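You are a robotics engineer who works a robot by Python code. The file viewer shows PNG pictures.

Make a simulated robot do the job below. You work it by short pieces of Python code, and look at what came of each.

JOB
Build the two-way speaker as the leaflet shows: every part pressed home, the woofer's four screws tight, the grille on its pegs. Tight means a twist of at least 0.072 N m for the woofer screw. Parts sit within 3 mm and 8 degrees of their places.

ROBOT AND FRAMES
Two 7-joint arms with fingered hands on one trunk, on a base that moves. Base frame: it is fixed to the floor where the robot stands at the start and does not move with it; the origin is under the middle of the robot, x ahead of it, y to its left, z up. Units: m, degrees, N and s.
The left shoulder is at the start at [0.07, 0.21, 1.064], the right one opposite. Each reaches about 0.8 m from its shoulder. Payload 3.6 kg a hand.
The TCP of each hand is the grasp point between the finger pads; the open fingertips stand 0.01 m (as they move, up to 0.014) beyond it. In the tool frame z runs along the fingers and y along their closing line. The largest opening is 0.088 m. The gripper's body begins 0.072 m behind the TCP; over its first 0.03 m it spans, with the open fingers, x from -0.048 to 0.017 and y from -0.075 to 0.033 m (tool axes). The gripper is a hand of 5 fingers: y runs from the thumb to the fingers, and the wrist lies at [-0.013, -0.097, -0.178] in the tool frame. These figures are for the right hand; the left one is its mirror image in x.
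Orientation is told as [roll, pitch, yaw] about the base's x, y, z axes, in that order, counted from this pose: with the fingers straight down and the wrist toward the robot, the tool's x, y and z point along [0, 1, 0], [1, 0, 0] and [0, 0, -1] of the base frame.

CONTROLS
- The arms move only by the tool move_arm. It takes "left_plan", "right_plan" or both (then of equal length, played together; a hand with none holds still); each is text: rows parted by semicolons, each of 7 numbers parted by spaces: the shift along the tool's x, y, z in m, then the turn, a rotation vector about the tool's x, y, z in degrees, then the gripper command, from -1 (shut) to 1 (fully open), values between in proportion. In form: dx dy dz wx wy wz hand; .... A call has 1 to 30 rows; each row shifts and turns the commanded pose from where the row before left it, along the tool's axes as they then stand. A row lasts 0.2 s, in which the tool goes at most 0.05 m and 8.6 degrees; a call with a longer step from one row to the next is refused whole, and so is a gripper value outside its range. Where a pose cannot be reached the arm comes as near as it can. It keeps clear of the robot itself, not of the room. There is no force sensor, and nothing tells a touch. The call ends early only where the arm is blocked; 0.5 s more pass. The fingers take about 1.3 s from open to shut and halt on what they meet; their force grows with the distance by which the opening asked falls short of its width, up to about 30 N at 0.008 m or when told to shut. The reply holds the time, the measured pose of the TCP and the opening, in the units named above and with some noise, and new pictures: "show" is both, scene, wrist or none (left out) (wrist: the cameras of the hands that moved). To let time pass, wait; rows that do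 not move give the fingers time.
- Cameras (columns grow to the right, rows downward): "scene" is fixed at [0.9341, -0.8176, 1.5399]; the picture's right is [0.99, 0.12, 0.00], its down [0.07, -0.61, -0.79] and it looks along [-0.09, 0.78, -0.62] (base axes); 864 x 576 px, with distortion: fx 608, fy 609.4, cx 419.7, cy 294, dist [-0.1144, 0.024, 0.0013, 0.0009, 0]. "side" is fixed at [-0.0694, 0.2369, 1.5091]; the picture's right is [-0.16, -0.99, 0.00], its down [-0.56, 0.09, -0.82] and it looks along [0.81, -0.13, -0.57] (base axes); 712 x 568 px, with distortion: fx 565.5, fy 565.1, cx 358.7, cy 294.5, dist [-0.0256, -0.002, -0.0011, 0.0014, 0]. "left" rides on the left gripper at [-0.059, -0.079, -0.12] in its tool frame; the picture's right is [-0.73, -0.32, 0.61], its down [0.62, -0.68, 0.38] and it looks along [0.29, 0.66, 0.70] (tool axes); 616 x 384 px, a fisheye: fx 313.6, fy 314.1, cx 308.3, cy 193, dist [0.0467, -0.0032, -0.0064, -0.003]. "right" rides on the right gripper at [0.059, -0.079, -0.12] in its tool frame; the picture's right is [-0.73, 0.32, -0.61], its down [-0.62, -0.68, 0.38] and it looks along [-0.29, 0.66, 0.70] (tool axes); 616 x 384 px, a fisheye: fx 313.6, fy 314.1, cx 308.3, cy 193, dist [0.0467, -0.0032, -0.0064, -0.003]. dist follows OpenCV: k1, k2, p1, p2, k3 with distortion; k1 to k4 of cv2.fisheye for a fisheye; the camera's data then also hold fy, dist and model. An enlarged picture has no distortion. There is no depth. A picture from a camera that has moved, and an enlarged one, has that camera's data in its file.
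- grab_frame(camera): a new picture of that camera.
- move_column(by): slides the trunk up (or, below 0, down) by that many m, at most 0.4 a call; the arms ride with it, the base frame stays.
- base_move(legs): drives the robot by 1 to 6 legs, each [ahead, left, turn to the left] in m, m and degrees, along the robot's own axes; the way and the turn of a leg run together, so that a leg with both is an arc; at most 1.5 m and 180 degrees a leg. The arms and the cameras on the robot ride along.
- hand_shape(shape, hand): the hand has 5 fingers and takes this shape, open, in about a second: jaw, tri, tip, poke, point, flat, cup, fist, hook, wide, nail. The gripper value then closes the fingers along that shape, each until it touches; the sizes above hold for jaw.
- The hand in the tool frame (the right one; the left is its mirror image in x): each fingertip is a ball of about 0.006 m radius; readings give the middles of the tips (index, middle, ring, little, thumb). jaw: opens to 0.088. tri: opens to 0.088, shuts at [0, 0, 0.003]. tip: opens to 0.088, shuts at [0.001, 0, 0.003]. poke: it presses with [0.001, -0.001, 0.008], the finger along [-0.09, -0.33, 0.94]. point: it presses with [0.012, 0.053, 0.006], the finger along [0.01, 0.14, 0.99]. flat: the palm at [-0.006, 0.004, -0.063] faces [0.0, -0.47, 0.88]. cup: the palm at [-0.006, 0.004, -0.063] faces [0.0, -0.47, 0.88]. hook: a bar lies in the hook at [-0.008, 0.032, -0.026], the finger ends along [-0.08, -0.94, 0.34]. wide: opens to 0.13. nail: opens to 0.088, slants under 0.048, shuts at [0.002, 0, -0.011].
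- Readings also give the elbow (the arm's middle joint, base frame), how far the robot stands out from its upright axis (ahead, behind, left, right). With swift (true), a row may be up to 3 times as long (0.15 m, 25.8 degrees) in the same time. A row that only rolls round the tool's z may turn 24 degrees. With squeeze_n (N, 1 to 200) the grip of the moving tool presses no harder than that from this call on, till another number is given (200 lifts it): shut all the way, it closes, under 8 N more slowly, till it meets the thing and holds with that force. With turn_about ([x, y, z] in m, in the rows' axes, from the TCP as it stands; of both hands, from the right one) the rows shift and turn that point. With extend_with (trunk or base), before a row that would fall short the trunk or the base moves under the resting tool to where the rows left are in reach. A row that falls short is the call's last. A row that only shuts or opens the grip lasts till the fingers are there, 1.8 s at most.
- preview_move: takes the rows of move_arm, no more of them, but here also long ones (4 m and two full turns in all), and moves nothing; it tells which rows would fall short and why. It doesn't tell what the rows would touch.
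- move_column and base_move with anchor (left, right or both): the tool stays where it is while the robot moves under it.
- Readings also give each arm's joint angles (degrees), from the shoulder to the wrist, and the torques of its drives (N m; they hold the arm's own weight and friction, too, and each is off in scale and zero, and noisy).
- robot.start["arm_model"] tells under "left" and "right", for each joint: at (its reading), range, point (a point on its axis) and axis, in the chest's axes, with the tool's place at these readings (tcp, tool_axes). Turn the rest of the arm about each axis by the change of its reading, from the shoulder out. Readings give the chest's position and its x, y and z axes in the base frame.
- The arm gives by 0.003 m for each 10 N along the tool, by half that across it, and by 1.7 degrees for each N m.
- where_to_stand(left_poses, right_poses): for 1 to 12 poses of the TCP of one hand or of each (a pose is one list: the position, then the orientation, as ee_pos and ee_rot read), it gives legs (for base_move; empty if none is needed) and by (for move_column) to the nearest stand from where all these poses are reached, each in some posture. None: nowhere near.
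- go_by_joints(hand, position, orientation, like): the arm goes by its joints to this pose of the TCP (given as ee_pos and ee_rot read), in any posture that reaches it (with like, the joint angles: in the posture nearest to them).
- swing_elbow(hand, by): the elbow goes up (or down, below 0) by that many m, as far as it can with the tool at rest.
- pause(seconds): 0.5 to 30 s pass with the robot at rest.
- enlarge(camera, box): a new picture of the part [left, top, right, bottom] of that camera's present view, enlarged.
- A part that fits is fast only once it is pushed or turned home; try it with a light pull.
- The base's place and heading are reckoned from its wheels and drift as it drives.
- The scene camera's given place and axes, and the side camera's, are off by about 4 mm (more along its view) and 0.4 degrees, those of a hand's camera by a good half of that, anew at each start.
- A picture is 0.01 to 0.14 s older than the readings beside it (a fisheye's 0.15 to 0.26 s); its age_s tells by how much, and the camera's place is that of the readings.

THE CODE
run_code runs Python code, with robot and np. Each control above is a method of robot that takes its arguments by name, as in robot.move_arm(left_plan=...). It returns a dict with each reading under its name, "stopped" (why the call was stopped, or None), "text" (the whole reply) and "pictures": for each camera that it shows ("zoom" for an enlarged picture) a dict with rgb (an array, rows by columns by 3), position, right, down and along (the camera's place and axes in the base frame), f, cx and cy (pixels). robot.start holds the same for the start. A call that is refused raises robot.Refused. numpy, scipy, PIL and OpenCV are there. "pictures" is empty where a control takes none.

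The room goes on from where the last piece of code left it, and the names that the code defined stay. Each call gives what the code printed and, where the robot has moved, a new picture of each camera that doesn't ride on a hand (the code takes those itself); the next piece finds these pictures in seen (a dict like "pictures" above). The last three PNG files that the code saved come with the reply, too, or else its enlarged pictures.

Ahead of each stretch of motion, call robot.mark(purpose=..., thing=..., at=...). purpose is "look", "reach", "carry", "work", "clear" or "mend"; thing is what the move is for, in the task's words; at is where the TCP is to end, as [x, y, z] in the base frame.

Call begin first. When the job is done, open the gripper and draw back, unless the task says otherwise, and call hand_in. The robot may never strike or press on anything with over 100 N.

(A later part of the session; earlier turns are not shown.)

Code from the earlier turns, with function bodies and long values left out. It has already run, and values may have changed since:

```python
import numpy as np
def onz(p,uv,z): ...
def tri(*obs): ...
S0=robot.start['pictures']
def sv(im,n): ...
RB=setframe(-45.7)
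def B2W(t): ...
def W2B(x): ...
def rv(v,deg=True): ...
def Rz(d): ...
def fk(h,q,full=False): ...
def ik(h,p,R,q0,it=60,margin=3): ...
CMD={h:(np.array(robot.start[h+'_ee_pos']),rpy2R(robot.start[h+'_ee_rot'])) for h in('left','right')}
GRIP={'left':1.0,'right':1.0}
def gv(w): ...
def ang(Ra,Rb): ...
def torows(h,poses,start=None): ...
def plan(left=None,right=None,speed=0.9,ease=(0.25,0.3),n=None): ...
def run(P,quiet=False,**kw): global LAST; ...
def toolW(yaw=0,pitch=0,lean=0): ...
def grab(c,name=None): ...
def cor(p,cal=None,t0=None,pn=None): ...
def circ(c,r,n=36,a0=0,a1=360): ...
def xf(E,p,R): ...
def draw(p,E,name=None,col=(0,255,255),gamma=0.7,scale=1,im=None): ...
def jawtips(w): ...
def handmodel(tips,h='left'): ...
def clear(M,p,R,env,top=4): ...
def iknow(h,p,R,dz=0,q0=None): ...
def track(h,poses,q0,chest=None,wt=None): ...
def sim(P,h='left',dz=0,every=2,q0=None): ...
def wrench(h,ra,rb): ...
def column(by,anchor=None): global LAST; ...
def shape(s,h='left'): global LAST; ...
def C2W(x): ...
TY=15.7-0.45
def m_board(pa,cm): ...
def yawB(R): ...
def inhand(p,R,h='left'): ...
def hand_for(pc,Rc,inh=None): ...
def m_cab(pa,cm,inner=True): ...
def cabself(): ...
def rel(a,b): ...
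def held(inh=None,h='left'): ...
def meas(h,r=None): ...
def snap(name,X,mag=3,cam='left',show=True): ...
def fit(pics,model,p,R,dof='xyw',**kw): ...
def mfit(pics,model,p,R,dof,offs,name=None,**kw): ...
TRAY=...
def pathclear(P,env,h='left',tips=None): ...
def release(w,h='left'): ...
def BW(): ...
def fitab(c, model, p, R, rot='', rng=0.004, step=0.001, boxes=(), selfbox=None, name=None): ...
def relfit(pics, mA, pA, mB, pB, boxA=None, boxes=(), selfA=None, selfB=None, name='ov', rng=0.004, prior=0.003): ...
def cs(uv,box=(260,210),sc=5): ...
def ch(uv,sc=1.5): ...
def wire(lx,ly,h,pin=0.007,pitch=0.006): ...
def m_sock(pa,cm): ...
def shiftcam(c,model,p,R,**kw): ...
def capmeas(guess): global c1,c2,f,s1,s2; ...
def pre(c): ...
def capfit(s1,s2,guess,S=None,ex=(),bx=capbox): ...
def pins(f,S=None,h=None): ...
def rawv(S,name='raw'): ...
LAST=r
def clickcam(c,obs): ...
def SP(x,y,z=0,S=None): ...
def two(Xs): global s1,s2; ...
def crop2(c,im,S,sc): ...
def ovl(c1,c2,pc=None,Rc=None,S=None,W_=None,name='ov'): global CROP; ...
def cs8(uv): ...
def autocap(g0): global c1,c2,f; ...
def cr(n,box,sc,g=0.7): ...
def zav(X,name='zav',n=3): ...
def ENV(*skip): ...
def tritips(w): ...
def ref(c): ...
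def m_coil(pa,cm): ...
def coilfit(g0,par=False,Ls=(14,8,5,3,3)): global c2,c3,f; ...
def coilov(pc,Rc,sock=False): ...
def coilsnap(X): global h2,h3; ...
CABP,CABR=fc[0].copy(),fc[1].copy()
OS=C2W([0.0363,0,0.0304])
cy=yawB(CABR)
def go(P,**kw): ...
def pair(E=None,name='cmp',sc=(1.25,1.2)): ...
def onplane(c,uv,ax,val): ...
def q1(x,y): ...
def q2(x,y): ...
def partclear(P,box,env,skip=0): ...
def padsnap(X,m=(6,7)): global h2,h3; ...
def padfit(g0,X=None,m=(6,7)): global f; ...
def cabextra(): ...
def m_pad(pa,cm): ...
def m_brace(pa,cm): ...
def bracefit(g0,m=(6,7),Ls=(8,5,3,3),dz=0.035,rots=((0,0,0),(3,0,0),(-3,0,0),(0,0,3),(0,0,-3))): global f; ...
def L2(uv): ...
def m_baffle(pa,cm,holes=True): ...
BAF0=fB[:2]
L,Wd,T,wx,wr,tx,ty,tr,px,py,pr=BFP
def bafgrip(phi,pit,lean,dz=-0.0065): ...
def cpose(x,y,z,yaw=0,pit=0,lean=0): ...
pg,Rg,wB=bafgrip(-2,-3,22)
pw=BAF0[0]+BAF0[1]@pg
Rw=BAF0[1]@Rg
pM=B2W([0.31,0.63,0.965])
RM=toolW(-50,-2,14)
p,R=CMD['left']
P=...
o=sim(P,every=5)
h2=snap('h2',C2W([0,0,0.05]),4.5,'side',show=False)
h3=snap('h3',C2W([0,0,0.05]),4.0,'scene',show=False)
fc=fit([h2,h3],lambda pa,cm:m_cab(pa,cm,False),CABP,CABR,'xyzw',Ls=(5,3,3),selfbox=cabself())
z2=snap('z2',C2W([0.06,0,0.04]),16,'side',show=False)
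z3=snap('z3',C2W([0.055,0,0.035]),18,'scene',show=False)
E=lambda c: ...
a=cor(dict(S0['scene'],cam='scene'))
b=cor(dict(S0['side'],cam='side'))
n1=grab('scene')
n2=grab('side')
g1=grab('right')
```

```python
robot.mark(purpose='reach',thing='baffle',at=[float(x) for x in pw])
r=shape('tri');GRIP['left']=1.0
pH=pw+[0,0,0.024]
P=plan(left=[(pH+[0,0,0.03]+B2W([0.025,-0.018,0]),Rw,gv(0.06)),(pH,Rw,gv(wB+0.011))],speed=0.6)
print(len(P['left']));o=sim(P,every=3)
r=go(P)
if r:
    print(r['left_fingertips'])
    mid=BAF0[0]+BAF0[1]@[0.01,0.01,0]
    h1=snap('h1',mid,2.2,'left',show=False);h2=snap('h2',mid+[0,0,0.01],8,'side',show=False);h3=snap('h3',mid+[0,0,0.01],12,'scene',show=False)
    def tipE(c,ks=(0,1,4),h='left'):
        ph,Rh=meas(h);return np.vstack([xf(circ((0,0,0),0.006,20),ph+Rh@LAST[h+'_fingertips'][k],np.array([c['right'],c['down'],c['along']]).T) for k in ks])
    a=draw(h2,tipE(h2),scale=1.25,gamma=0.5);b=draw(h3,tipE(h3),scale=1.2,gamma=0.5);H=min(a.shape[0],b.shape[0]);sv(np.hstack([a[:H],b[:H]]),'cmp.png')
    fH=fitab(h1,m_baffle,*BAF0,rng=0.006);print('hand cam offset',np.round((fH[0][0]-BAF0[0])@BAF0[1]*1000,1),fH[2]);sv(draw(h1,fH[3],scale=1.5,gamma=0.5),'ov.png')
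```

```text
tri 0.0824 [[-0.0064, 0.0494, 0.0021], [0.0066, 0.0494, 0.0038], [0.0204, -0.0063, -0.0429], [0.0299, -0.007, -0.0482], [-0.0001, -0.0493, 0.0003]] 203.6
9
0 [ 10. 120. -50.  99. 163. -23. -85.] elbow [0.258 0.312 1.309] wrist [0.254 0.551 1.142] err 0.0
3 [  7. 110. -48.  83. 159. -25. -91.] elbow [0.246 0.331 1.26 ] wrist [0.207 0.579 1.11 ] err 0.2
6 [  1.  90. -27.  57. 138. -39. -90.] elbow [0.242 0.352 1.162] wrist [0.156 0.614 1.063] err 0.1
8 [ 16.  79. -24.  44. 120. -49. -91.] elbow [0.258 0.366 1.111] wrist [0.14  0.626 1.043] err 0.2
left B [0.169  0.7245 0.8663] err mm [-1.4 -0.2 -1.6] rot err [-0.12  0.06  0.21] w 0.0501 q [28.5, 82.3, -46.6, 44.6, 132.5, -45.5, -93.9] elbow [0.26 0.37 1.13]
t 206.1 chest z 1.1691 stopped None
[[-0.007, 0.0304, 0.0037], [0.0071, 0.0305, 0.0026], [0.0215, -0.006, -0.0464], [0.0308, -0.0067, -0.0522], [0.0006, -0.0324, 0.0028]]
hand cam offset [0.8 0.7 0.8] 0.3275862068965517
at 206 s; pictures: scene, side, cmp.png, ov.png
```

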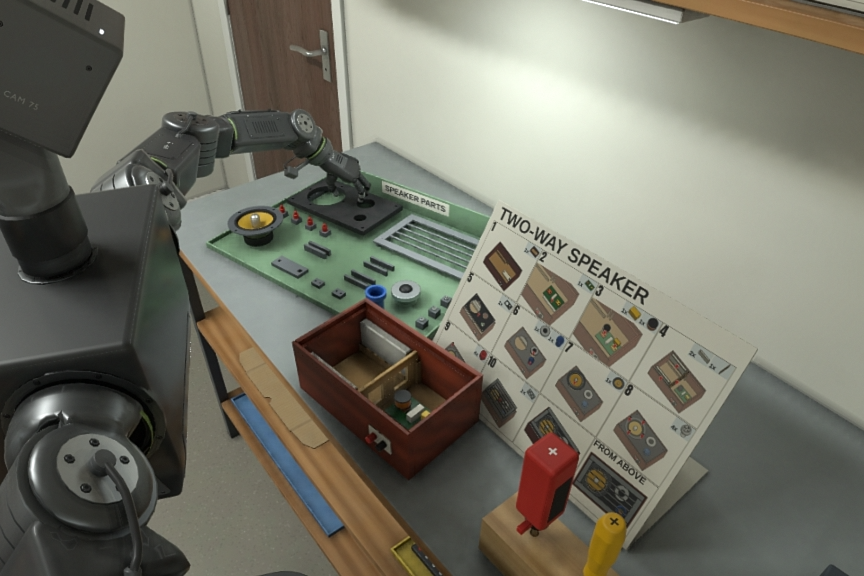

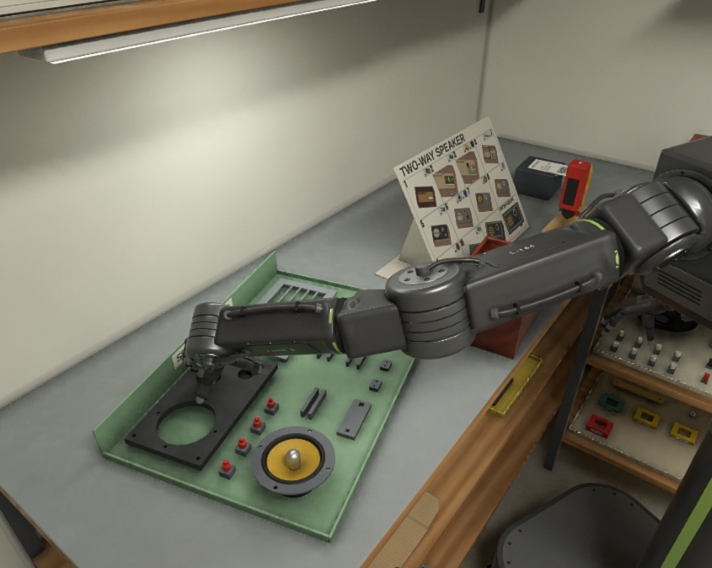

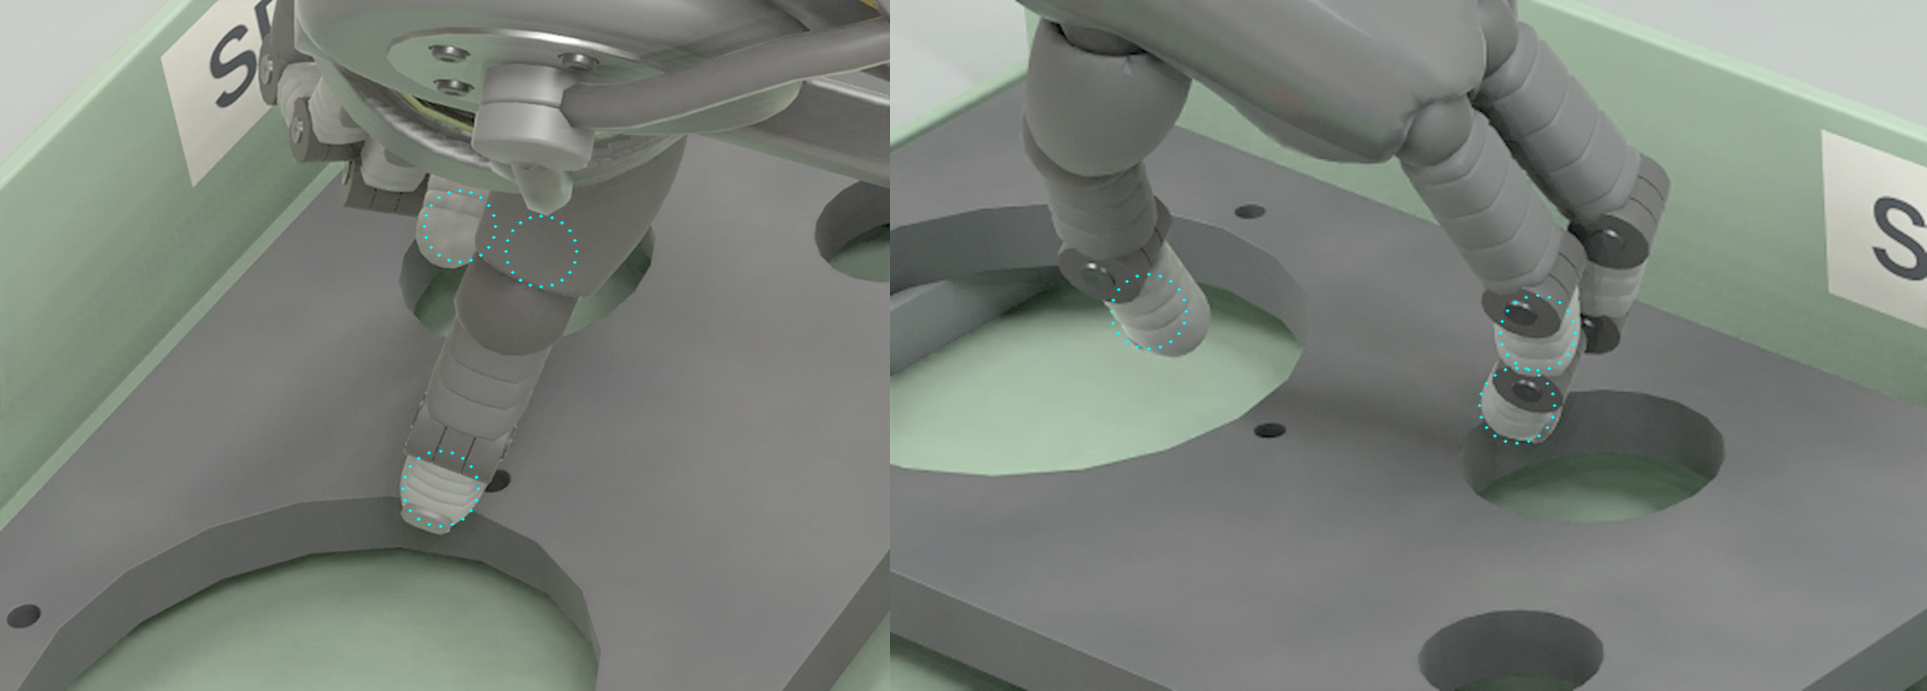

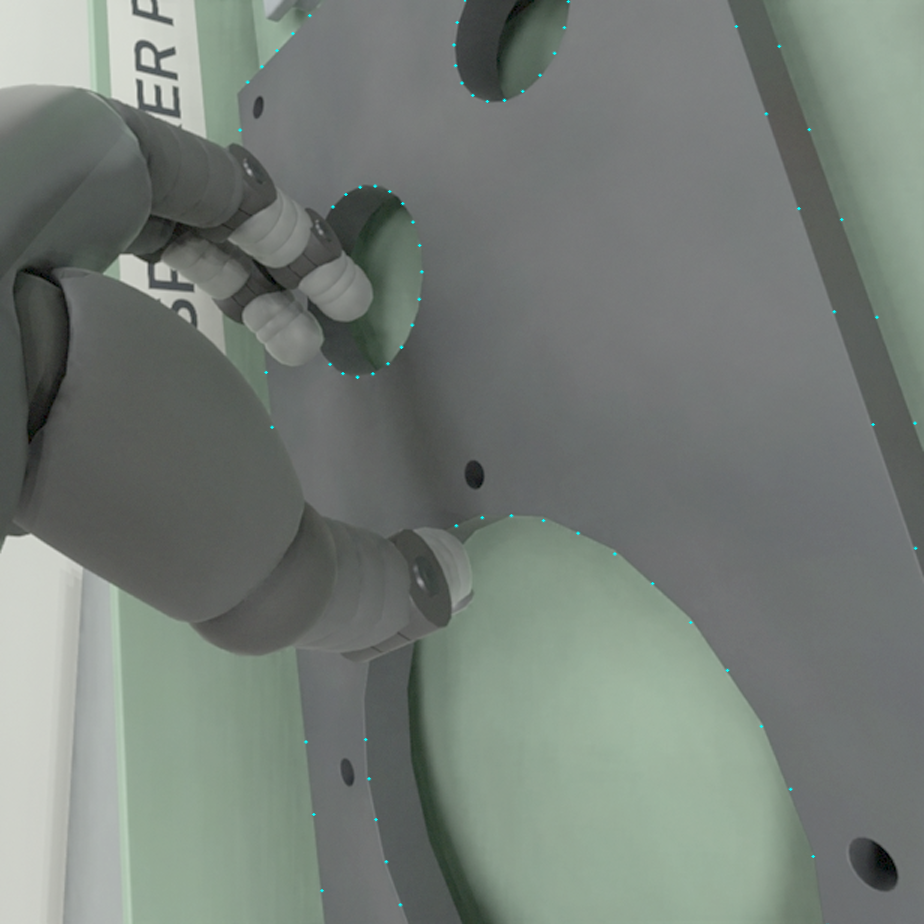

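```python
Xt,e=tri((h2,ch((437,497),1.25)),(h3,ch((1174-890,321),1.2)));ph,Rh=meas('left');print('thumb in tool',np.round((Xt-ph)@Rh,4),e)
def inB(X): return (X-BAF0[0])@BAF0[1]
tp_=np.array(LAST['left_fingertips'])
for nm,X,c,r_ in(('thumb',Xt,(wx,0),wr),('index',ph+Rh@tp_[0],(tx,ty),tr),('middle',ph+Rh@tp_[1],(tx,ty),tr)):
    b=inB(X);print(nm,np.round(b*1000,1),'gap',round((r_-np.linalg.norm(b[:2]-c)-0.006)*1000,1))
print(np.round(inB(ph)*1000,1),np.round(pg*1000,1))
```

```text
thumb in tool [ 0.0012 -0.0294  0.0067] [0.001 0.001]
thumb [-19.3  -2.8  14.6] gap 3.8
index [38.2 15.7 11. ] gap 3.8
middle [33.  27.3 17.3] gap 3.1
[ 9.   7.1 18.7] [10.4  6.8 -3.8]
at 206 s; pictures: none, as the robot has not moved
```

```python
p,R=CMD['left'];pG=p-[0,0,0.0212]
P=plan(left=[(pG,R)],n=4);P['left'].append((pG,R,-1))
r=go(P,squeeze_n=15);print(r['left_fingertips'])
h1=snap('h1',mid,2.2,'left',show=False);h2=snap('h2',BAF0[0],4.2,'side',show=False);h3=snap('h3',BAF0[0],6.5,'scene',show=False)
f=fit([h2,h3],m_baffle,*BAF0,'xyzuvw',Ls=(14,8,5,3,3));print(rel(f[:2],BAF0))
pair(xf(m_baffle([],(h2['position']-f[0])@f[1]),*f[:2]));sv(draw(h1,None,scale=1.5,gamma=0.5),'ov.png')
```

```text
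left B [0.1701 0.7239 0.845 ] err mm [-0.3 -0.8 -1.6] rot err [-0.08  0.05  0.16] w 0.0352 q [27.3, 79.7, -46.0, 41.9, 133.5, -44.8, -96.7] elbow [0.26 0.37 1.11]
t 208.9 chest z 1.1691 stopped None
[[-0.0074, 0.0227, 0.0032], [0.0072, 0.0241, 0.0031], [0.0212, -0.0064, -0.0511], [0.0306, -0.0059, -0.0563], [0.0002, -0.0239, 0.0014]]
B [0.1615 0.7142 0.8475] rot [ 0.19  0.03 15.5 ] par [] n [114, 192] med|r| 0.22 in 0.95 sd [0.05 0.06 0.05 0.91 0.7  0.68]
(array([-0.001 , -0.0009, -0.0001]), array([0.19, 0.03, 0.3 ]))
at 209 s; pictures: scene, side, cmp.png, ov.png
```

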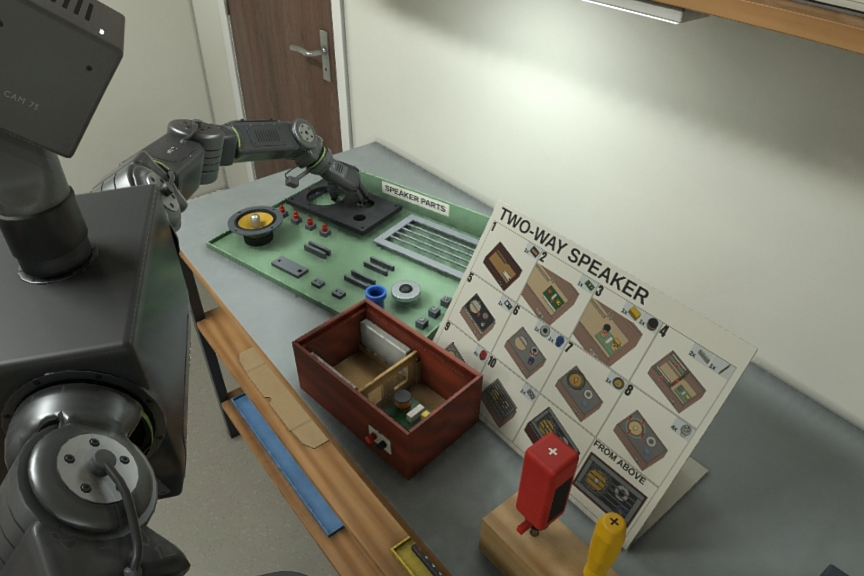

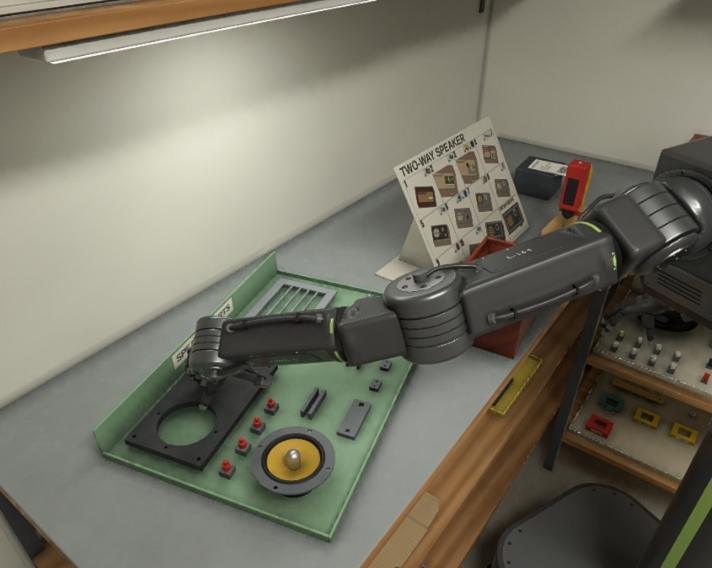

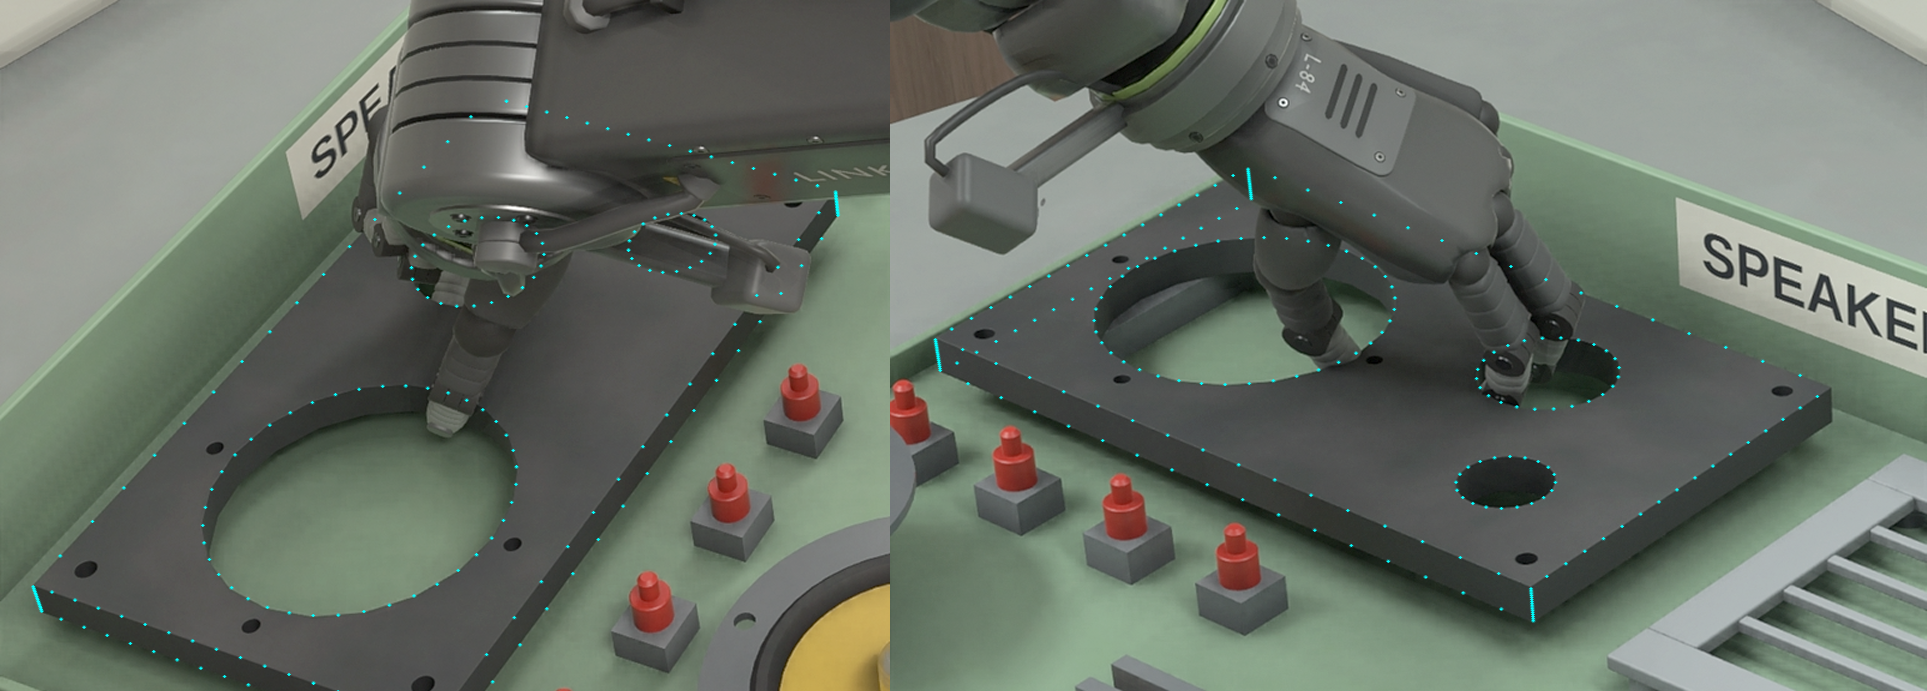

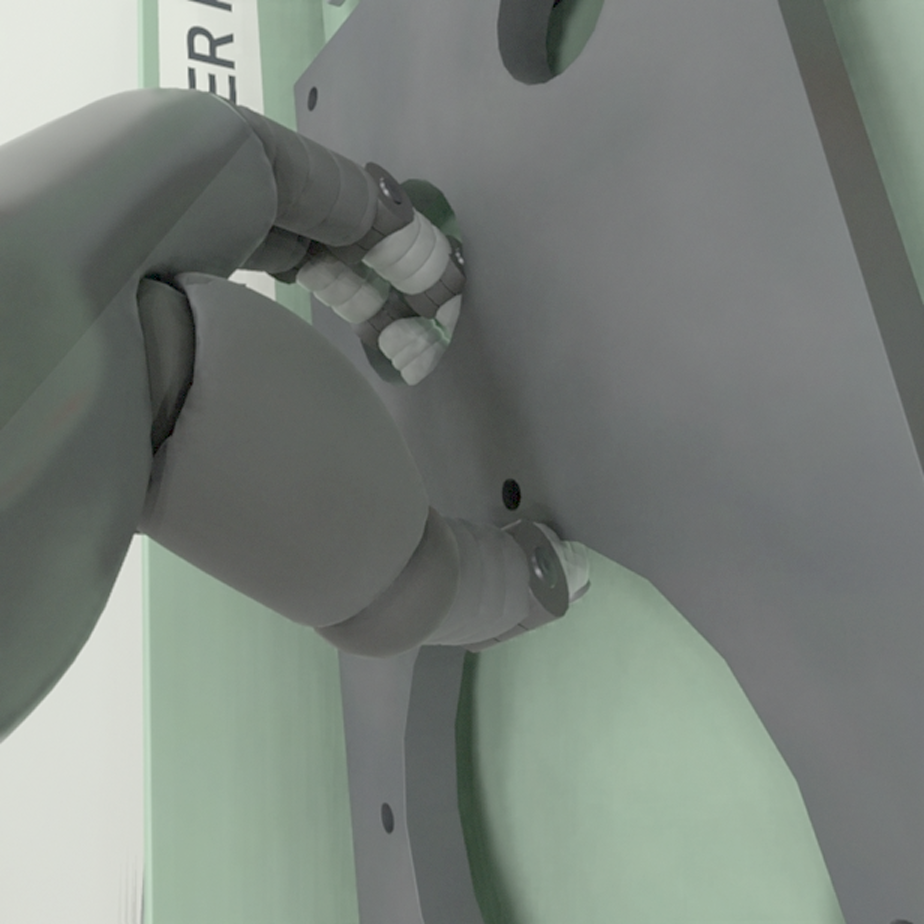

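```python
import inspect
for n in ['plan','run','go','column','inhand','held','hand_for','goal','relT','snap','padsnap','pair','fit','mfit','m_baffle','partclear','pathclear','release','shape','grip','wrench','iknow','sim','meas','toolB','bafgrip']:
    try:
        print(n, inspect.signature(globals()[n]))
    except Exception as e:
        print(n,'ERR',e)
print(f[:2], GRIP, CMD['left'][0], meas('left'))
print(LAST['text'][:1500])
```

```text
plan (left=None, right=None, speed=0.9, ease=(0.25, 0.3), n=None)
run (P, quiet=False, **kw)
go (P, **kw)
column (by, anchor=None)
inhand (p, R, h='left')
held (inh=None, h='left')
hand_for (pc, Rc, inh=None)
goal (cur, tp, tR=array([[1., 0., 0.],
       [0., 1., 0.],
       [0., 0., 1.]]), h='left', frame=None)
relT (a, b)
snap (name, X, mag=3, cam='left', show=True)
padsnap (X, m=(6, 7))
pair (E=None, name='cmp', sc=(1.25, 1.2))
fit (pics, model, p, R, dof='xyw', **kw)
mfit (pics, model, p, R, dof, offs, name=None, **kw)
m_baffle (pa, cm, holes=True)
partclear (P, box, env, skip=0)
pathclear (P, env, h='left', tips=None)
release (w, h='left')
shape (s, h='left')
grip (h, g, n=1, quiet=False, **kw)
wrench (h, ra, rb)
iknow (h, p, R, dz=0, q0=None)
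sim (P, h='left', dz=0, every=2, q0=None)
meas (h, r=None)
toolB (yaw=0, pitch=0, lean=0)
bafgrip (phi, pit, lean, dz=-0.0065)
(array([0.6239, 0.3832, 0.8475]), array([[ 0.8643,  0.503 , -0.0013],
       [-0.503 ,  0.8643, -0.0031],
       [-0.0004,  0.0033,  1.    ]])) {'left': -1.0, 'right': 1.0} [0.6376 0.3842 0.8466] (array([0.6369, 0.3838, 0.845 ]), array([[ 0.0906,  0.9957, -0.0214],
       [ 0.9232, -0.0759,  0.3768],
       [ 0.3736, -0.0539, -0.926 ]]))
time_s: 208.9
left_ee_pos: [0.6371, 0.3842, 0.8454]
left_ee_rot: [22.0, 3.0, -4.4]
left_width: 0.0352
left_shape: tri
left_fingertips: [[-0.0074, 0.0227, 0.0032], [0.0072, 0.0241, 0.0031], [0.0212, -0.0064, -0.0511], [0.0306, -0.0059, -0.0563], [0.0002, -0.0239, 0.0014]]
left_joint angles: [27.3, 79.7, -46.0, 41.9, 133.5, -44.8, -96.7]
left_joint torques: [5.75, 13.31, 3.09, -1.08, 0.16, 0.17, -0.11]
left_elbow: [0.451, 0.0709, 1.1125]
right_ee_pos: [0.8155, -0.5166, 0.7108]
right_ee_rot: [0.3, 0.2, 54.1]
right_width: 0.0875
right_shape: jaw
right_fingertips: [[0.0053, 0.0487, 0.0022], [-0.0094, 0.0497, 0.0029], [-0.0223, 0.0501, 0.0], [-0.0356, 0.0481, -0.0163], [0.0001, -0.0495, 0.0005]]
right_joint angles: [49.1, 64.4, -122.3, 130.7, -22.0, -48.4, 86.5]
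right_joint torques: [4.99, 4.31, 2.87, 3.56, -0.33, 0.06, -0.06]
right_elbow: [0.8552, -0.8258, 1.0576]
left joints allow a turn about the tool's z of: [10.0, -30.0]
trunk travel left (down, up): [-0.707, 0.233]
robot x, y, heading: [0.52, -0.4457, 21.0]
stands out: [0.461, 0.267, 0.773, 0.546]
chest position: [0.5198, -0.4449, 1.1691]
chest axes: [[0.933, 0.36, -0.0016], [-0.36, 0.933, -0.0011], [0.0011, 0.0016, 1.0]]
at 209 s; pictures: none, as the robot has not moved
```

```python
INH=inhand(*f[:2]);BAFG=(f[0].copy(),f[1].copy())
print(INH)
a=robot.grab_frame(camera='scene')['pictures']['scene']['rgb'];b=robot.grab_frame(camera='side')['pictures']['side']['rgb']
sv(np.hstack([a[:568],b]),'both.png')
for k,v in ENV().items():
    print(k, v if not isinstance(v,tuple) else [np.round(x,3).tolist() for x in v][:3])
```

```text
(array([-0.0008, -0.013 , -0.0023]), array([[-0.3862,  0.8447,  0.3706],
       [ 0.8987,  0.435 , -0.0549],
       [-0.2076,  0.3119, -0.9272]]))
port [[0.762, 0.024, 0.851], [[0.862, 0.507, 0.0], [-0.507, 0.862, 0.0], [0.0, 0.0, 1.0]], [0.019, 0.019, 0.028]]
tw [[0.809, 0.071, 0.839], [[0.862, 0.507, 0.0], [-0.507, 0.862, 0.0], [0.0, 0.0, 1.0]], [0.028, 0.028, 0.016]]
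woofer [[0.462, 0.25, 0.849], [[0.862, 0.507, 0.0], [-0.507, 0.862, 0.0], [0.0, 0.0, 1.0]], [0.06, 0.06, 0.025]]
trayfloor [[0.693, 0.241, 0.82], [[0.862, 0.507, 0.0], [-0.507, 0.862, 0.0], [0.0, 0.0, 1.0]], [0.28, 0.19, 0.004]]
pegs [[0.547, 0.314, 0.838], [[0.862, 0.507, 0.0], [-0.507, 0.862, 0.0], [0.0, 0.0, 1.0]], [0.076, 0.009, 0.014]]
back [[0.854, -0.129, 0.863], [[0.784, 0.621, 0.0], [-0.621, 0.784, 0.0], [0.0, 0.0, 1.0]], [0.125, 0.006, 0.043]]
left [[0.718, -0.109, 0.863], [[0.784, 0.621, 0.0], [-0.621, 0.784, 0.0], [0.0, 0.0, 1.0]], [0.006, 0.075, 0.043]]
leftrim [[0.716, -0.108, 0.912], [[0.784, 0.621, 0.0], [-0.621, 0.784, 0.0], [0.0, 0.0, 1.0]], [0.003, 0.075, 0.007]]
front [[0.768, -0.238, 0.863], [[0.784, 0.621, 0.0], [-0.621, 0.784, 0.0], [0.0, 0.0, 1.0]], [0.125, 0.006, 0.043]]
frontrim [[0.767, -0.24, 0.912], [[0.784, 0.621, 0.0], [-0.621, 0.784, 0.0], [0.0, 0.0, 1.0]], [0.125, 0.003, 0.007]]
right [[0.905, -0.257, 0.863], [[0.784, 0.621, 0.0], [-0.621, 0.784, 0.0], [0.0, 0.0, 1.0]], [0.006, 0.075, 0.043]]
rightrim [[0.907, -0.259, 0.912], [[0.784, 0.621, 0.0], [-0.621, 0.784, 0.0], [0.0, 0.0, 1.0]], [0.003, 0.075, 0.007]]
backrim [[0.856, -0.127, 0.912], [[0.784, 0.621, 0.0], [-0.621, 0.784, 0.0], [0.0, 0.0, 1.0]], [0.125, 0.003, 0.007]]
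floor [[0.811, -0.183, 0.826], [[0.784, 0.621, 0.0], [-0.621, 0.784, 0.0], [0.0, 0.0, 1.0]], [0.125, 0.075, 0.006]]
guide-1 [[0.779, -0.232, 0.857], [[0.784, 0.621, 0.0], [-0.621, 0.784, 0.0], [0.0, 0.0, 1.0]], [0.01, 0.005, 0.025]]
rail-1 [[0.737, -0.182, 0.839], [[0.784, 0.621, 0.0], [-0.621, 0.784, 0.0], [0.0, 0.0, 1.0]], [0.054, 0.002, 0.007]]
guide1 [[0.851, -0.141, 0.857], [[0.784, 0.621, 0.0], [-0.621, 0.784, 0.0], [0.0, 0.0, 1.0]], [0.01, 0.005, 0.025]]
rail1 [[0.793, -0.112, 0.839], [[0.784, 0.621, 0.0], [-0.621, 0.784, 0.0], [0.0, 0.0, 1.0]], [0.054, 0.002, 0.007]]
res [[0.861, -0.223, 0.849], [[0.784, 0.621, 0.0], [-0.621, 0.784, 0.0], [0.0, 0.0, 1.0]], [0.005, 0.014, 0.007]]
board [[0.861, -0.223, 0.841], [[0.784, 0.621, 0.0], [-0.621, 0.784, 0.0], [0.0, 0.0, 1.0]], [0.042, 0.024, 0.001]]
capin [[0.882, -0.239, 0.854], [[0.784, 0.621, 0.0], [-0.621, 0.784, 0.0], [0.0, 0.0, 1.0]], [0.01, 0.007, 0.012]]
coilin [[0.84, -0.206, 0.854], [[0.784, 0.621, 0.0], [-0.621, 0.784, 0.0], [0.0, 0.0, 1.0]], [0.013, 0.013, 0.012]]
padB [[0.8, -0.104, 0.862], [[0.784, 0.621, 0.0], [-0.621, 0.784, 0.0], [0.0, 0.0, 1.0]], [0.054, 0.007, 0.03]]
padF [[0.732, -0.191, 0.862], [[0.784, 0.621, 0.0], [-0.621, 0.784, 0.0], [0.0, 0.0, 1.0]], [0.054, 0.007, 0.03]]
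brace [[0.815, -0.186, 0.864], [[0.784, 0.621, 0.0], [-0.621, 0.784, 0.0], [0.0, 0.0, 1.0]], [0.003, 0.062, 0.032]]
leaflet [[1.056, -0.195, 0.954], [[0.698, 0.62, 0.358], [-0.716, 0.605, 0.349], [0.0, -0.5, 0.866]], [0.211, 0.004, 0.152]]
wedge [[1.088, -0.163, 0.89], [[0.698, 0.673, -0.245], [-0.716, 0.656, -0.239], [0.0, 0.342, 0.94]], [0.175, 0.04, 0.09]]
wall [[1.346, 0.196, 1.2], [[0.698, 0.716, 0.0], [-0.716, 0.698, 0.0], [0.0, 0.0, 1.0]], [1.0, 0.098, 0.5]]
sign [[0.783, 0.397, 0.85], [[0.866, 0.5, 0.0], [-0.5, 0.866, 0.0], [0.0, 0.0, 1.0]], [0.28, 0.003, 0.035]]
shelf [[1.042, 0.178, 1.4], [[0.698, 0.716, 0.0], [-0.716, 0.698, 0.0], [0.0, 0.0, 1.0]], [0.8, 0.17, 0.035]]
driver [[1.023, -0.427, 0.95], [[0.698, 0.716, 0.0], [-0.716, 0.698, 0.0], [0.0, 0.0, 1.0]], [0.024, 0.03, 0.098]]
block [[1.051, -0.456, 0.855], [[0.698, 0.716, 0.0], [-0.716, 0.698, 0.0], [0.0, 0.0, 1.0]], [0.1, 0.04, 0.036]]
at 209 s; pictures: both.png
```

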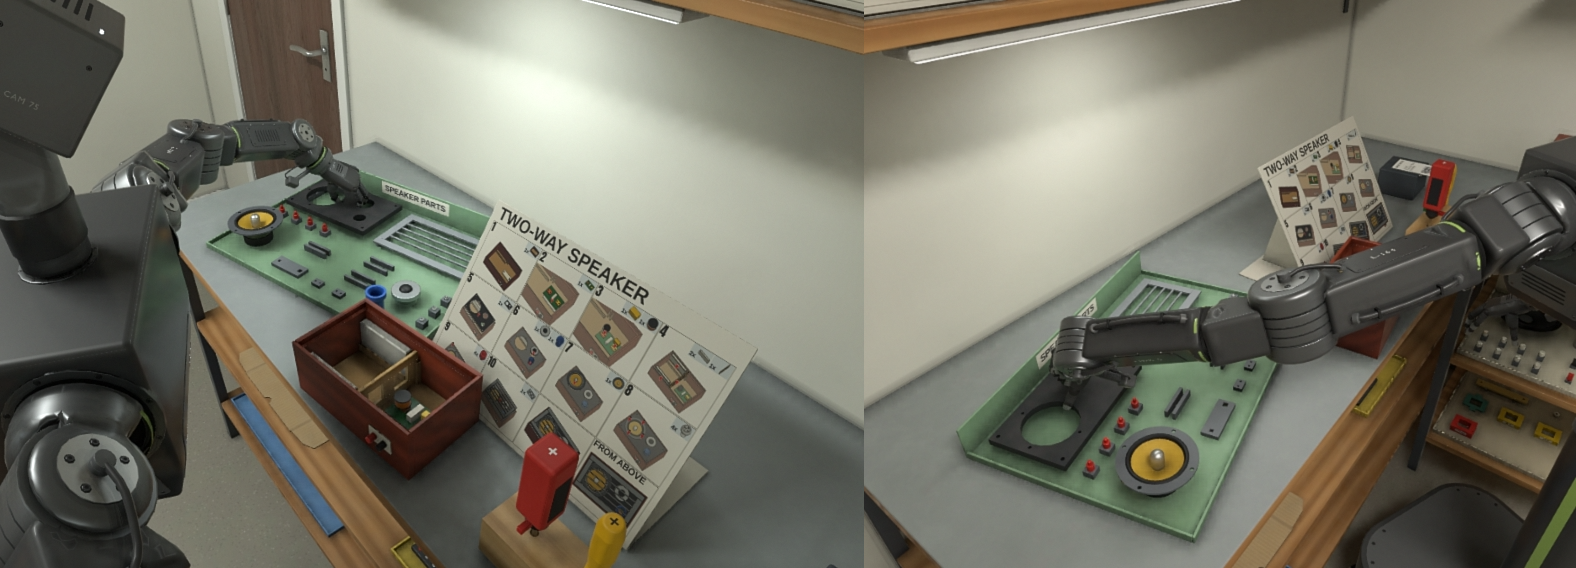

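```python
tgt=hand_for(C2W([0,0,0.098]),CABR)
robot.mark(purpose='carry',thing='baffle',at=[float(x) for x in tgt[0]])
r0=LAST
p,R=CMD['left']
P=plan(left=[(p+[0,0,0.025],R)],n=4)
r=go(P)
print(wrench('left',r0,LAST))
ph,Rh_=held()
padsnap(ph,(4,5))
f=mfit([h2,h3],m_baffle,ph,Rh_,'xyzuvw',[(0,0,0),(0,0,-0.003)],name='fit')
print(rel(f[:2],(ph,Rh_)) if 0 else (W2B(f[0]-ph),ang(f[1],Rh_)))
```

```text
left B [0.1694 0.7239 0.8707] err mm [-1.  -0.8 -0.9] rot err [-0.    0.11  0.28] w 0.0333 q [27.2, 83.4, -45.8, 46.1, 132.7, -45.0, -93.1] elbow [0.25 0.37 1.13]
t 210.4 chest z 1.1706 stopped None
(array([ 1.8848, -3.7175,  1.9354]), array([0.8676, 0.134 , 0.22  ]))
scores [0.9 0.9] B [0.1626 0.7131 0.8717] rot [ 1.98  0.68 18.76] par [] n [127, 202] med|r| 0.16 in 0.98 sd [0.05 0.06 0.06 0.99 0.77 0.71]
(array([ 0.0018, -0.0011, -0.0015]), np.float64(3.6108622430517667))
at 210 s; pictures: scene, side, fit.png
```

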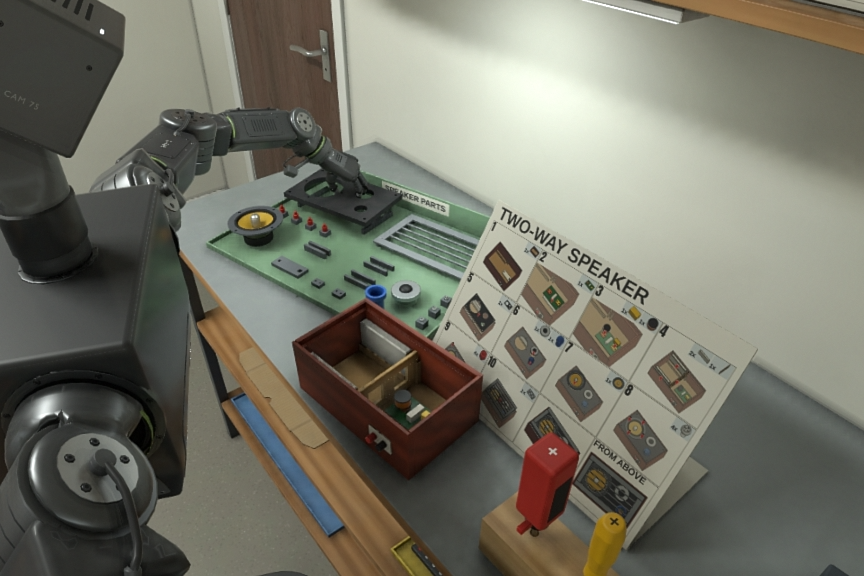

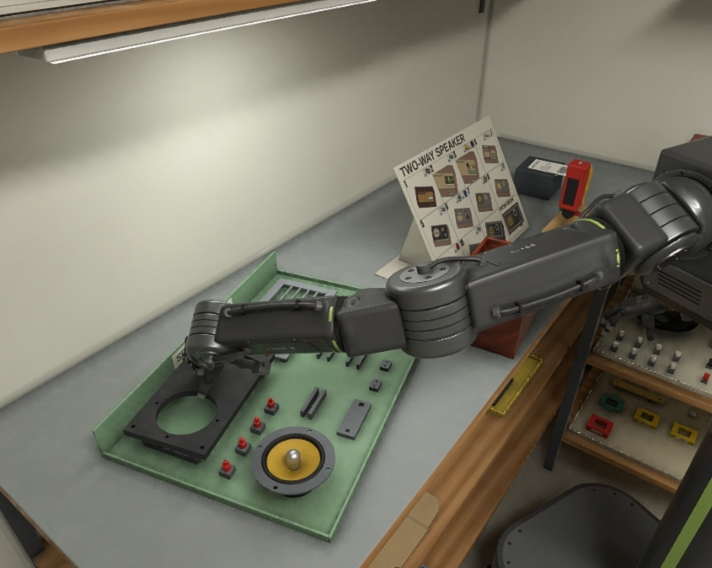

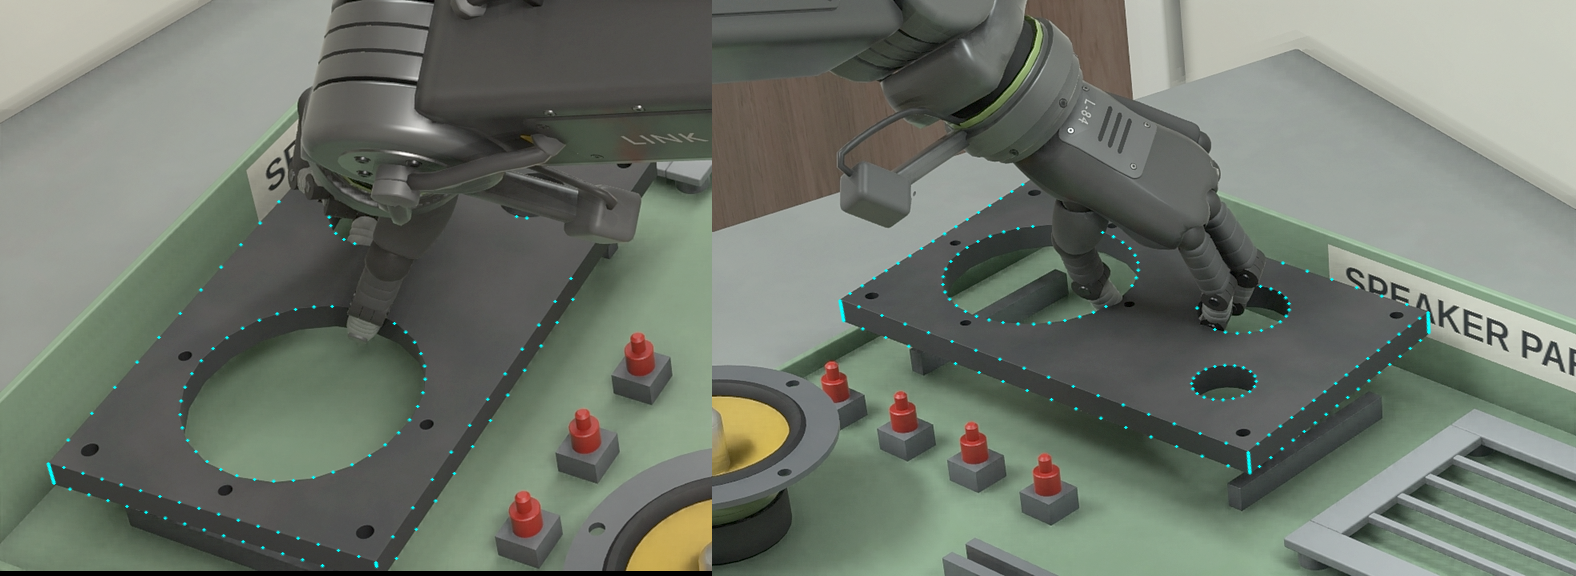

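```python
INH=inhand(*f[:2])
dz=0.14
save=(CMD['left'],)
CMD['left']=(CMD['left'][0]+[0,0,dz],CMD['left'][1])
w1=hand_for(B2W([0.43,0.50,0.995]),RB@Rz(12))
w2=hand_for(C2W([-0.04,0,0.145]),CABR)
w3=hand_for(C2W([0,0,0.128]),CABR)
P=plan(left=[w1,w2,w3],speed=0.7)
print(len(P['left']))
o=sim(P,'left',dz=dz)
BAFBOX=([0,0,-0.006],[0.1185,0.0685,0.006])
print(partclear(P,BAFBOX,ENV()))
print(pathclear(P,ENV(),'left',tips=np.array(LAST['left_fingertips'])))
CMD['left']=save[0]
```

```text
23
0 [ 26.  84. -46.  49. 134. -44. -92.] elbow [0.25  0.364 1.273] wrist [0.143 0.623 1.186] err 0.0
2 [ 18.  94. -52.  65. 146. -33. -93.] elbow [0.237 0.345 1.313] wrist [0.167 0.599 1.186] err 0.0
4 [ 19. 103. -61.  84. 155. -20. -95.] elbow [0.232 0.327 1.358] wrist [0.209 0.561 1.185] err 0.0
6 [ 18. 110. -65. 102. 157.  -8. -94.] elbow [0.234 0.314 1.388] wrist [0.258 0.52  1.182] err 0.1
8 [ 12. 114. -63. 116. 157.   3. -93.] elbow [0.241 0.315 1.41 ] wrist [0.31  0.48  1.179] err 0.1
10 [  3. 115. -57. 129. 160.  16. -95.] elbow [0.252 0.33  1.42 ] wrist [0.362 0.442 1.174] err 0.2
12 [-11. 115. -45. 139. 164.  30. -98.] elbow [0.265 0.359 1.413] wrist [0.417 0.407 1.169] err 0.0
14 [-44. 123. -15. 144. 164.  45. -87.] elbow [0.324 0.432 1.406] wrist [0.478 0.386 1.162] err 5.6
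16 [-62. 147.  -1. 144. 164.  59. -66.] elbow [0.453 0.494 1.407] wrist [0.542 0.375 1.155] err 11.9
18 [-66. 147.   7. 142. 164.  58. -67.] elbow [0.46  0.501 1.39 ] wrist [0.602 0.371 1.144] err 33.2
20 [-66. 147.  11. 138. 164.  50. -66.] elbow [0.462 0.501 1.39 ] wrist [0.642 0.374 1.131] err 54.6
22 [-66. 147.  13. 136. 164.  47. -65.] elbow [0.462 0.501 1.391] wrist [0.655 0.376 1.124] err 62.9
[(17.4, 'backrim', 22), (17.4, 'frontrim', 22)]
((44.7, 'index', 'brace'), 21)
at 210 s; pictures: none, as the robot has not moved
```

```python
r=column(0.15)
ph,Rh_=held();print(W2B(ph))
w1=hand_for(B2W([0.43,0.50,1.0]),RB@Rz(12))
w2=hand_for(C2W([-0.04,0,0.145]),CABR)
w3=hand_for(C2W([0,0,0.128]),CABR)
P=plan(left=[w1,w2,w3],speed=0.7)
rows,_=torows('left',P['left'])
pr_=robot.preview_move(left_plan='; '.join(rows));print(pr_['text'])
```

```text
left B [0.1693 0.7245 1.0197] err mm [-1.1 -0.2 -1.9] rot err [0.   0.1  0.31] w 0.0327 q [29.3, 83.5, -48.5, 46.0, 133.6, -44.9, -93.4] elbow [0.26 0.37 1.28]
right B [0.9397 0.2235 0.8582] err mm [-0.3  3.5 -1.8] rot err [-0.18  0.24 -0.2 ] w 0.0875 q [49.0, 64.6, -122.1, 130.7, -22.0, -48.2, 86.4] elbow [1.19 0.03 1.21]
t 212.8 chest z 1.3196 stopped None
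[0.1625 0.7136 1.0207]
left hand would fall short: row 16, 18, 19, 20, 21, 22 (row 16: joint 4, 5 at its end (1 is at the shoulder); short by 0.035 m and 1.0 degrees; another posture of the arm reaches the last pose; with extend_with the robot looks for a place from which the rows are in reach)
left fingertips at the last pose, as now bent (base frame): [[0.846, -0.194, 0.938], [0.85, -0.181, 0.943], [0.827, -0.182, 1.004], [0.828, -0.174, 1.011], [0.804, -0.175, 0.944]]
at 213 s; pictures: scene, side
```

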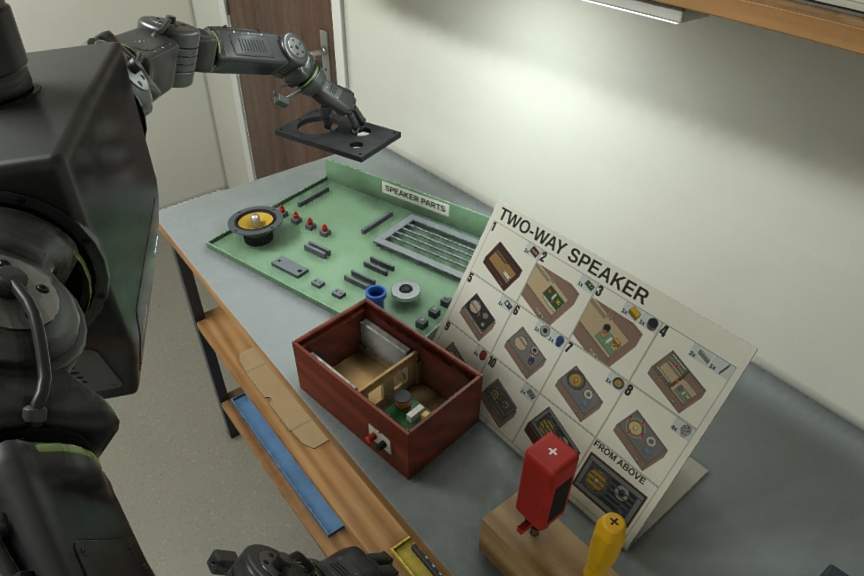

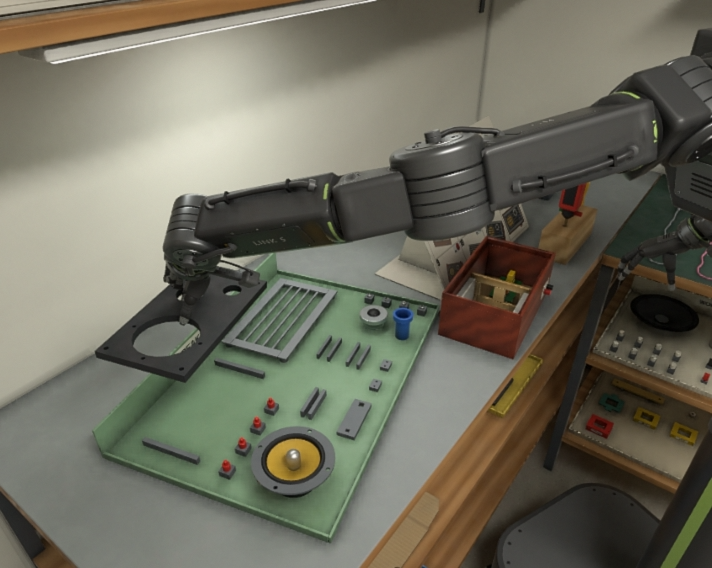

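```python
def prev(P,**kw):
    return robot.preview_move(**{k+'_plan':'; '.join(torows(k,P[k][:30])[0]) for k in P},**kw)['text'].split('\n')[0]
def nullmove(h,q,p,R,dzel):
    c=np.array(LAST['chest position']);A=np.array(LAST['chest axes']).T;pl=A.T@(p-c);Rl=A.T@R
    q=np.array(q,float);z0=fk(h,q,True)[2][3][2]
    for i in range(400):
        pp,RR,pts,axs=fk(h,q,True);J=np.vstack([np.cross(axs,pp-pts).T,axs.T]);n=np.linalg.svd(J)[2][-1]
        d=fk(h,q+n*0.1,True)[2][3][2]-pts[3][2]
        if np.sign(d)!=np.sign(dzel): n=-n
        q,e,pts=ik(h,pl,Rl,q+n*1.0,margin=0)
        if abs(pts[3][2]-z0)>=abs(dzel): break
    return q
q0=LAST['left_joint angles']
for s in (-0.05,-0.1,-0.15):
    q=nullmove('left',q0,*meas('left'),s);print(s,np.round(q))
    o=track('left',P['left'],q);print('   ',[ (np.round(x[0]).astype(int).tolist(),round(x[2]*1000)) for x in o[::4]+[o[-1]]])
import itertools
for (u,v,z),yw,rx,ry in itertools.product([(0.43,0.50,0.97),(0.40,0.45,0.97),(0.46,0.56,0.98)],(0,12,25),(-8,0,8),(0,)):
    w1=hand_for(B2W([u,v,z]),RB@rv([rx,ry,0])@Rz(yw))
    PP=plan(left=[w1,w2,w3],speed=0.75)
    o=track('left',PP['left'],q0)
    print(u,v,z,yw,rx,np.round(o[-1][0]),round(max(x[2] for x in o)*1000),prev(PP)[:60])
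```

```text
-0.05 [  9.  71.   3.  45.  98. -57. -86.]
    [([5, 72, 5, 48, 99, -56, -85], 0), ([-38, 65, 41, 84, 88, -52, -63], 0), ([-50, 52, 46, 116, 69, -53, -42], 0), ([-49, 45, 32, 139, 45, -57, -22], 0), ([-25, 37, -4, 144, 19, -73, -10], 4), ([-10, 22, -25, 135, 1, -80, -10], 0), ([-8, 21, -26, 132, 0, -80, -9], 0)]
-0.1 [ 20.  56.  33.  45.  59. -73. -90.]
    [([18, 56, 35, 48, 59, -74, -89], 0), ([-4, 43, 47, 84, 58, -81, -73], 0), ([-21, 31, 47, 116, 57, -81, -57], 0), ([-29, 18, 35, 139, 44, -81, -47], 0), ([-24, 14, 5, 144, 18, -81, -34], 4), ([-14, 11, -18, 135, -1, -80, -22], 0), ([-13, 10, -19, 132, -3, -79, -22], 0)]
-0.15 [ 31.  49.  49.  45.  36. -81. -97.]
    [([27, 49, 47, 48, 41, -81, -94], 0), ([-4, 43, 47, 84, 58, -81, -73], 0), ([-21, 31, 47, 116, 57, -81, -57], 0), ([-29, 18, 35, 139, 44, -81, -47], 0), ([-24, 14, 5, 144, 18, -81, -34], 4), ([-14, 11, -18, 135, -1, -80, -22], 0), ([-13, 10, -19, 132, -3, -79, -22], 0)]
0.43 0.5 0.97 0 -8 [-66. 147.  13. 136. 164.  46. -65.] 66 every row is in reach
0.43 0.5 0.97 0 0 [-66. 147.  13. 136. 164.  46. -65.] 66 every row is in reach
0.43 0.5 0.97 0 8 [-66. 147.  13. 136. 164.  46. -65.] 66 every row is in reach
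0.43 0.5 0.97 12 -8 [-66. 147.  13. 136. 164.  46. -65.] 66 every row is in reach
0.43 0.5 0.97 12 0 [-66. 147.  13. 136. 164.  46. -65.] 66 every row is in reach
0.43 0.5 0.97 12 8 [-66. 147.  13. 136. 164.  46. -65.] 66 every row is in reach
0.43 0.5 0.97 25 -8 [-66. 147.  13. 136. 164.  46. -65.] 66 every row is in reach
0.43 0.5 0.97 25 0 [-66. 147.  13. 136. 164.  46. -65.] 66 every row is in reach
0.43 0.5 0.97 25 8 [-66. 147.  13. 136. 164.  46. -65.] 66 every row is in reach
0.4 0.45 0.97 0 -8 [-66. 147.  13. 136. 164.  46. -65.] 66 left hand would fall short: row 16, 17, 19, 20, 21, 22 (row 
0.4 0.45 0.97 0 0 [-66. 147.  13. 136. 164.  46. -65.] 66 left hand would fall short: row 15, 16, 17, 19, 20, 21, 22, 
0.4 0.45 0.97 0 8 [  88.   45. -147.  135.  164.   61.  -89.] 129 left hand would fall short: row 15, 16, 17, 18, 19, 20, 21, 
0.4 0.45 0.97 12 -8 [-66. 147.  13. 136. 164.  46. -65.] 66 left hand would fall short: row 15, 16, 18, 19, 20, 21, 22 (
0.4 0.45 0.97 12 0 [-66. 147.  13. 136. 164.  46. -65.] 66 left hand would fall short: row 15, 16, 17, 20, 21, 22 (row 
0.4 0.45 0.97 12 8 [  88.   45. -147.  135.  164.   61.  -89.] 129 left hand would fall short: row 15, 16, 17, 18, 19, 20 (row 
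0.4 0.45 0.97 25 -8 [-66. 147.  13. 136. 164.  46. -65.] 66 left hand would fall short: row 14, 15, 16, 19, 20, 21, 22 (
0.4 0.45 0.97 25 0 [-66. 147.  13. 136. 164.  46. -65.] 66 left hand would fall short: row 14, 15, 16, 19, 20, 21, 22 (
0.4 0.45 0.97 25 8 [  88.   45. -147.  135.  164.   61.  -89.] 129 left hand would fall short: row 14, 15, 16, 19, 20, 21, 22 (
0.46 0.56 0.98 0 -8 [ 15.  44. -55. 132.   6. -78.  23.] 0 every row is in reach
0.46 0.56 0.98 0 0 [-66. 147.  13. 136. 164.  46. -65.] 66 every row is in reach
0.46 0.56 0.98 0 8 [-66. 147.  13. 136. 164.  46. -65.] 66 every row is in reach
0.46 0.56 0.98 12 -8 [ 17.  45. -57. 132.   6. -78.  25.] 0 every row is in reach
0.46 0.56 0.98 12 0 [-66. 147.  13. 136. 164.  46. -65.] 66 every row is in reach
0.46 0.56 0.98 12 8 [-66. 147.  13. 136. 164.  46. -65.] 66 every row is in reach
0.46 0.56 0.98 25 -8 [ 20.  46. -60. 132.   7. -78.  27.] 0 every row is in reach
0.46 0.56 0.98 25 0 [-66. 147.  13. 136. 164.  46. -65.] 66 every row is in reach
0.46 0.56 0.98 25 8 [-66. 147.  13. 136. 164.  46. -65.] 66 every row is in reach
at 213 s; pictures: scene, side
```

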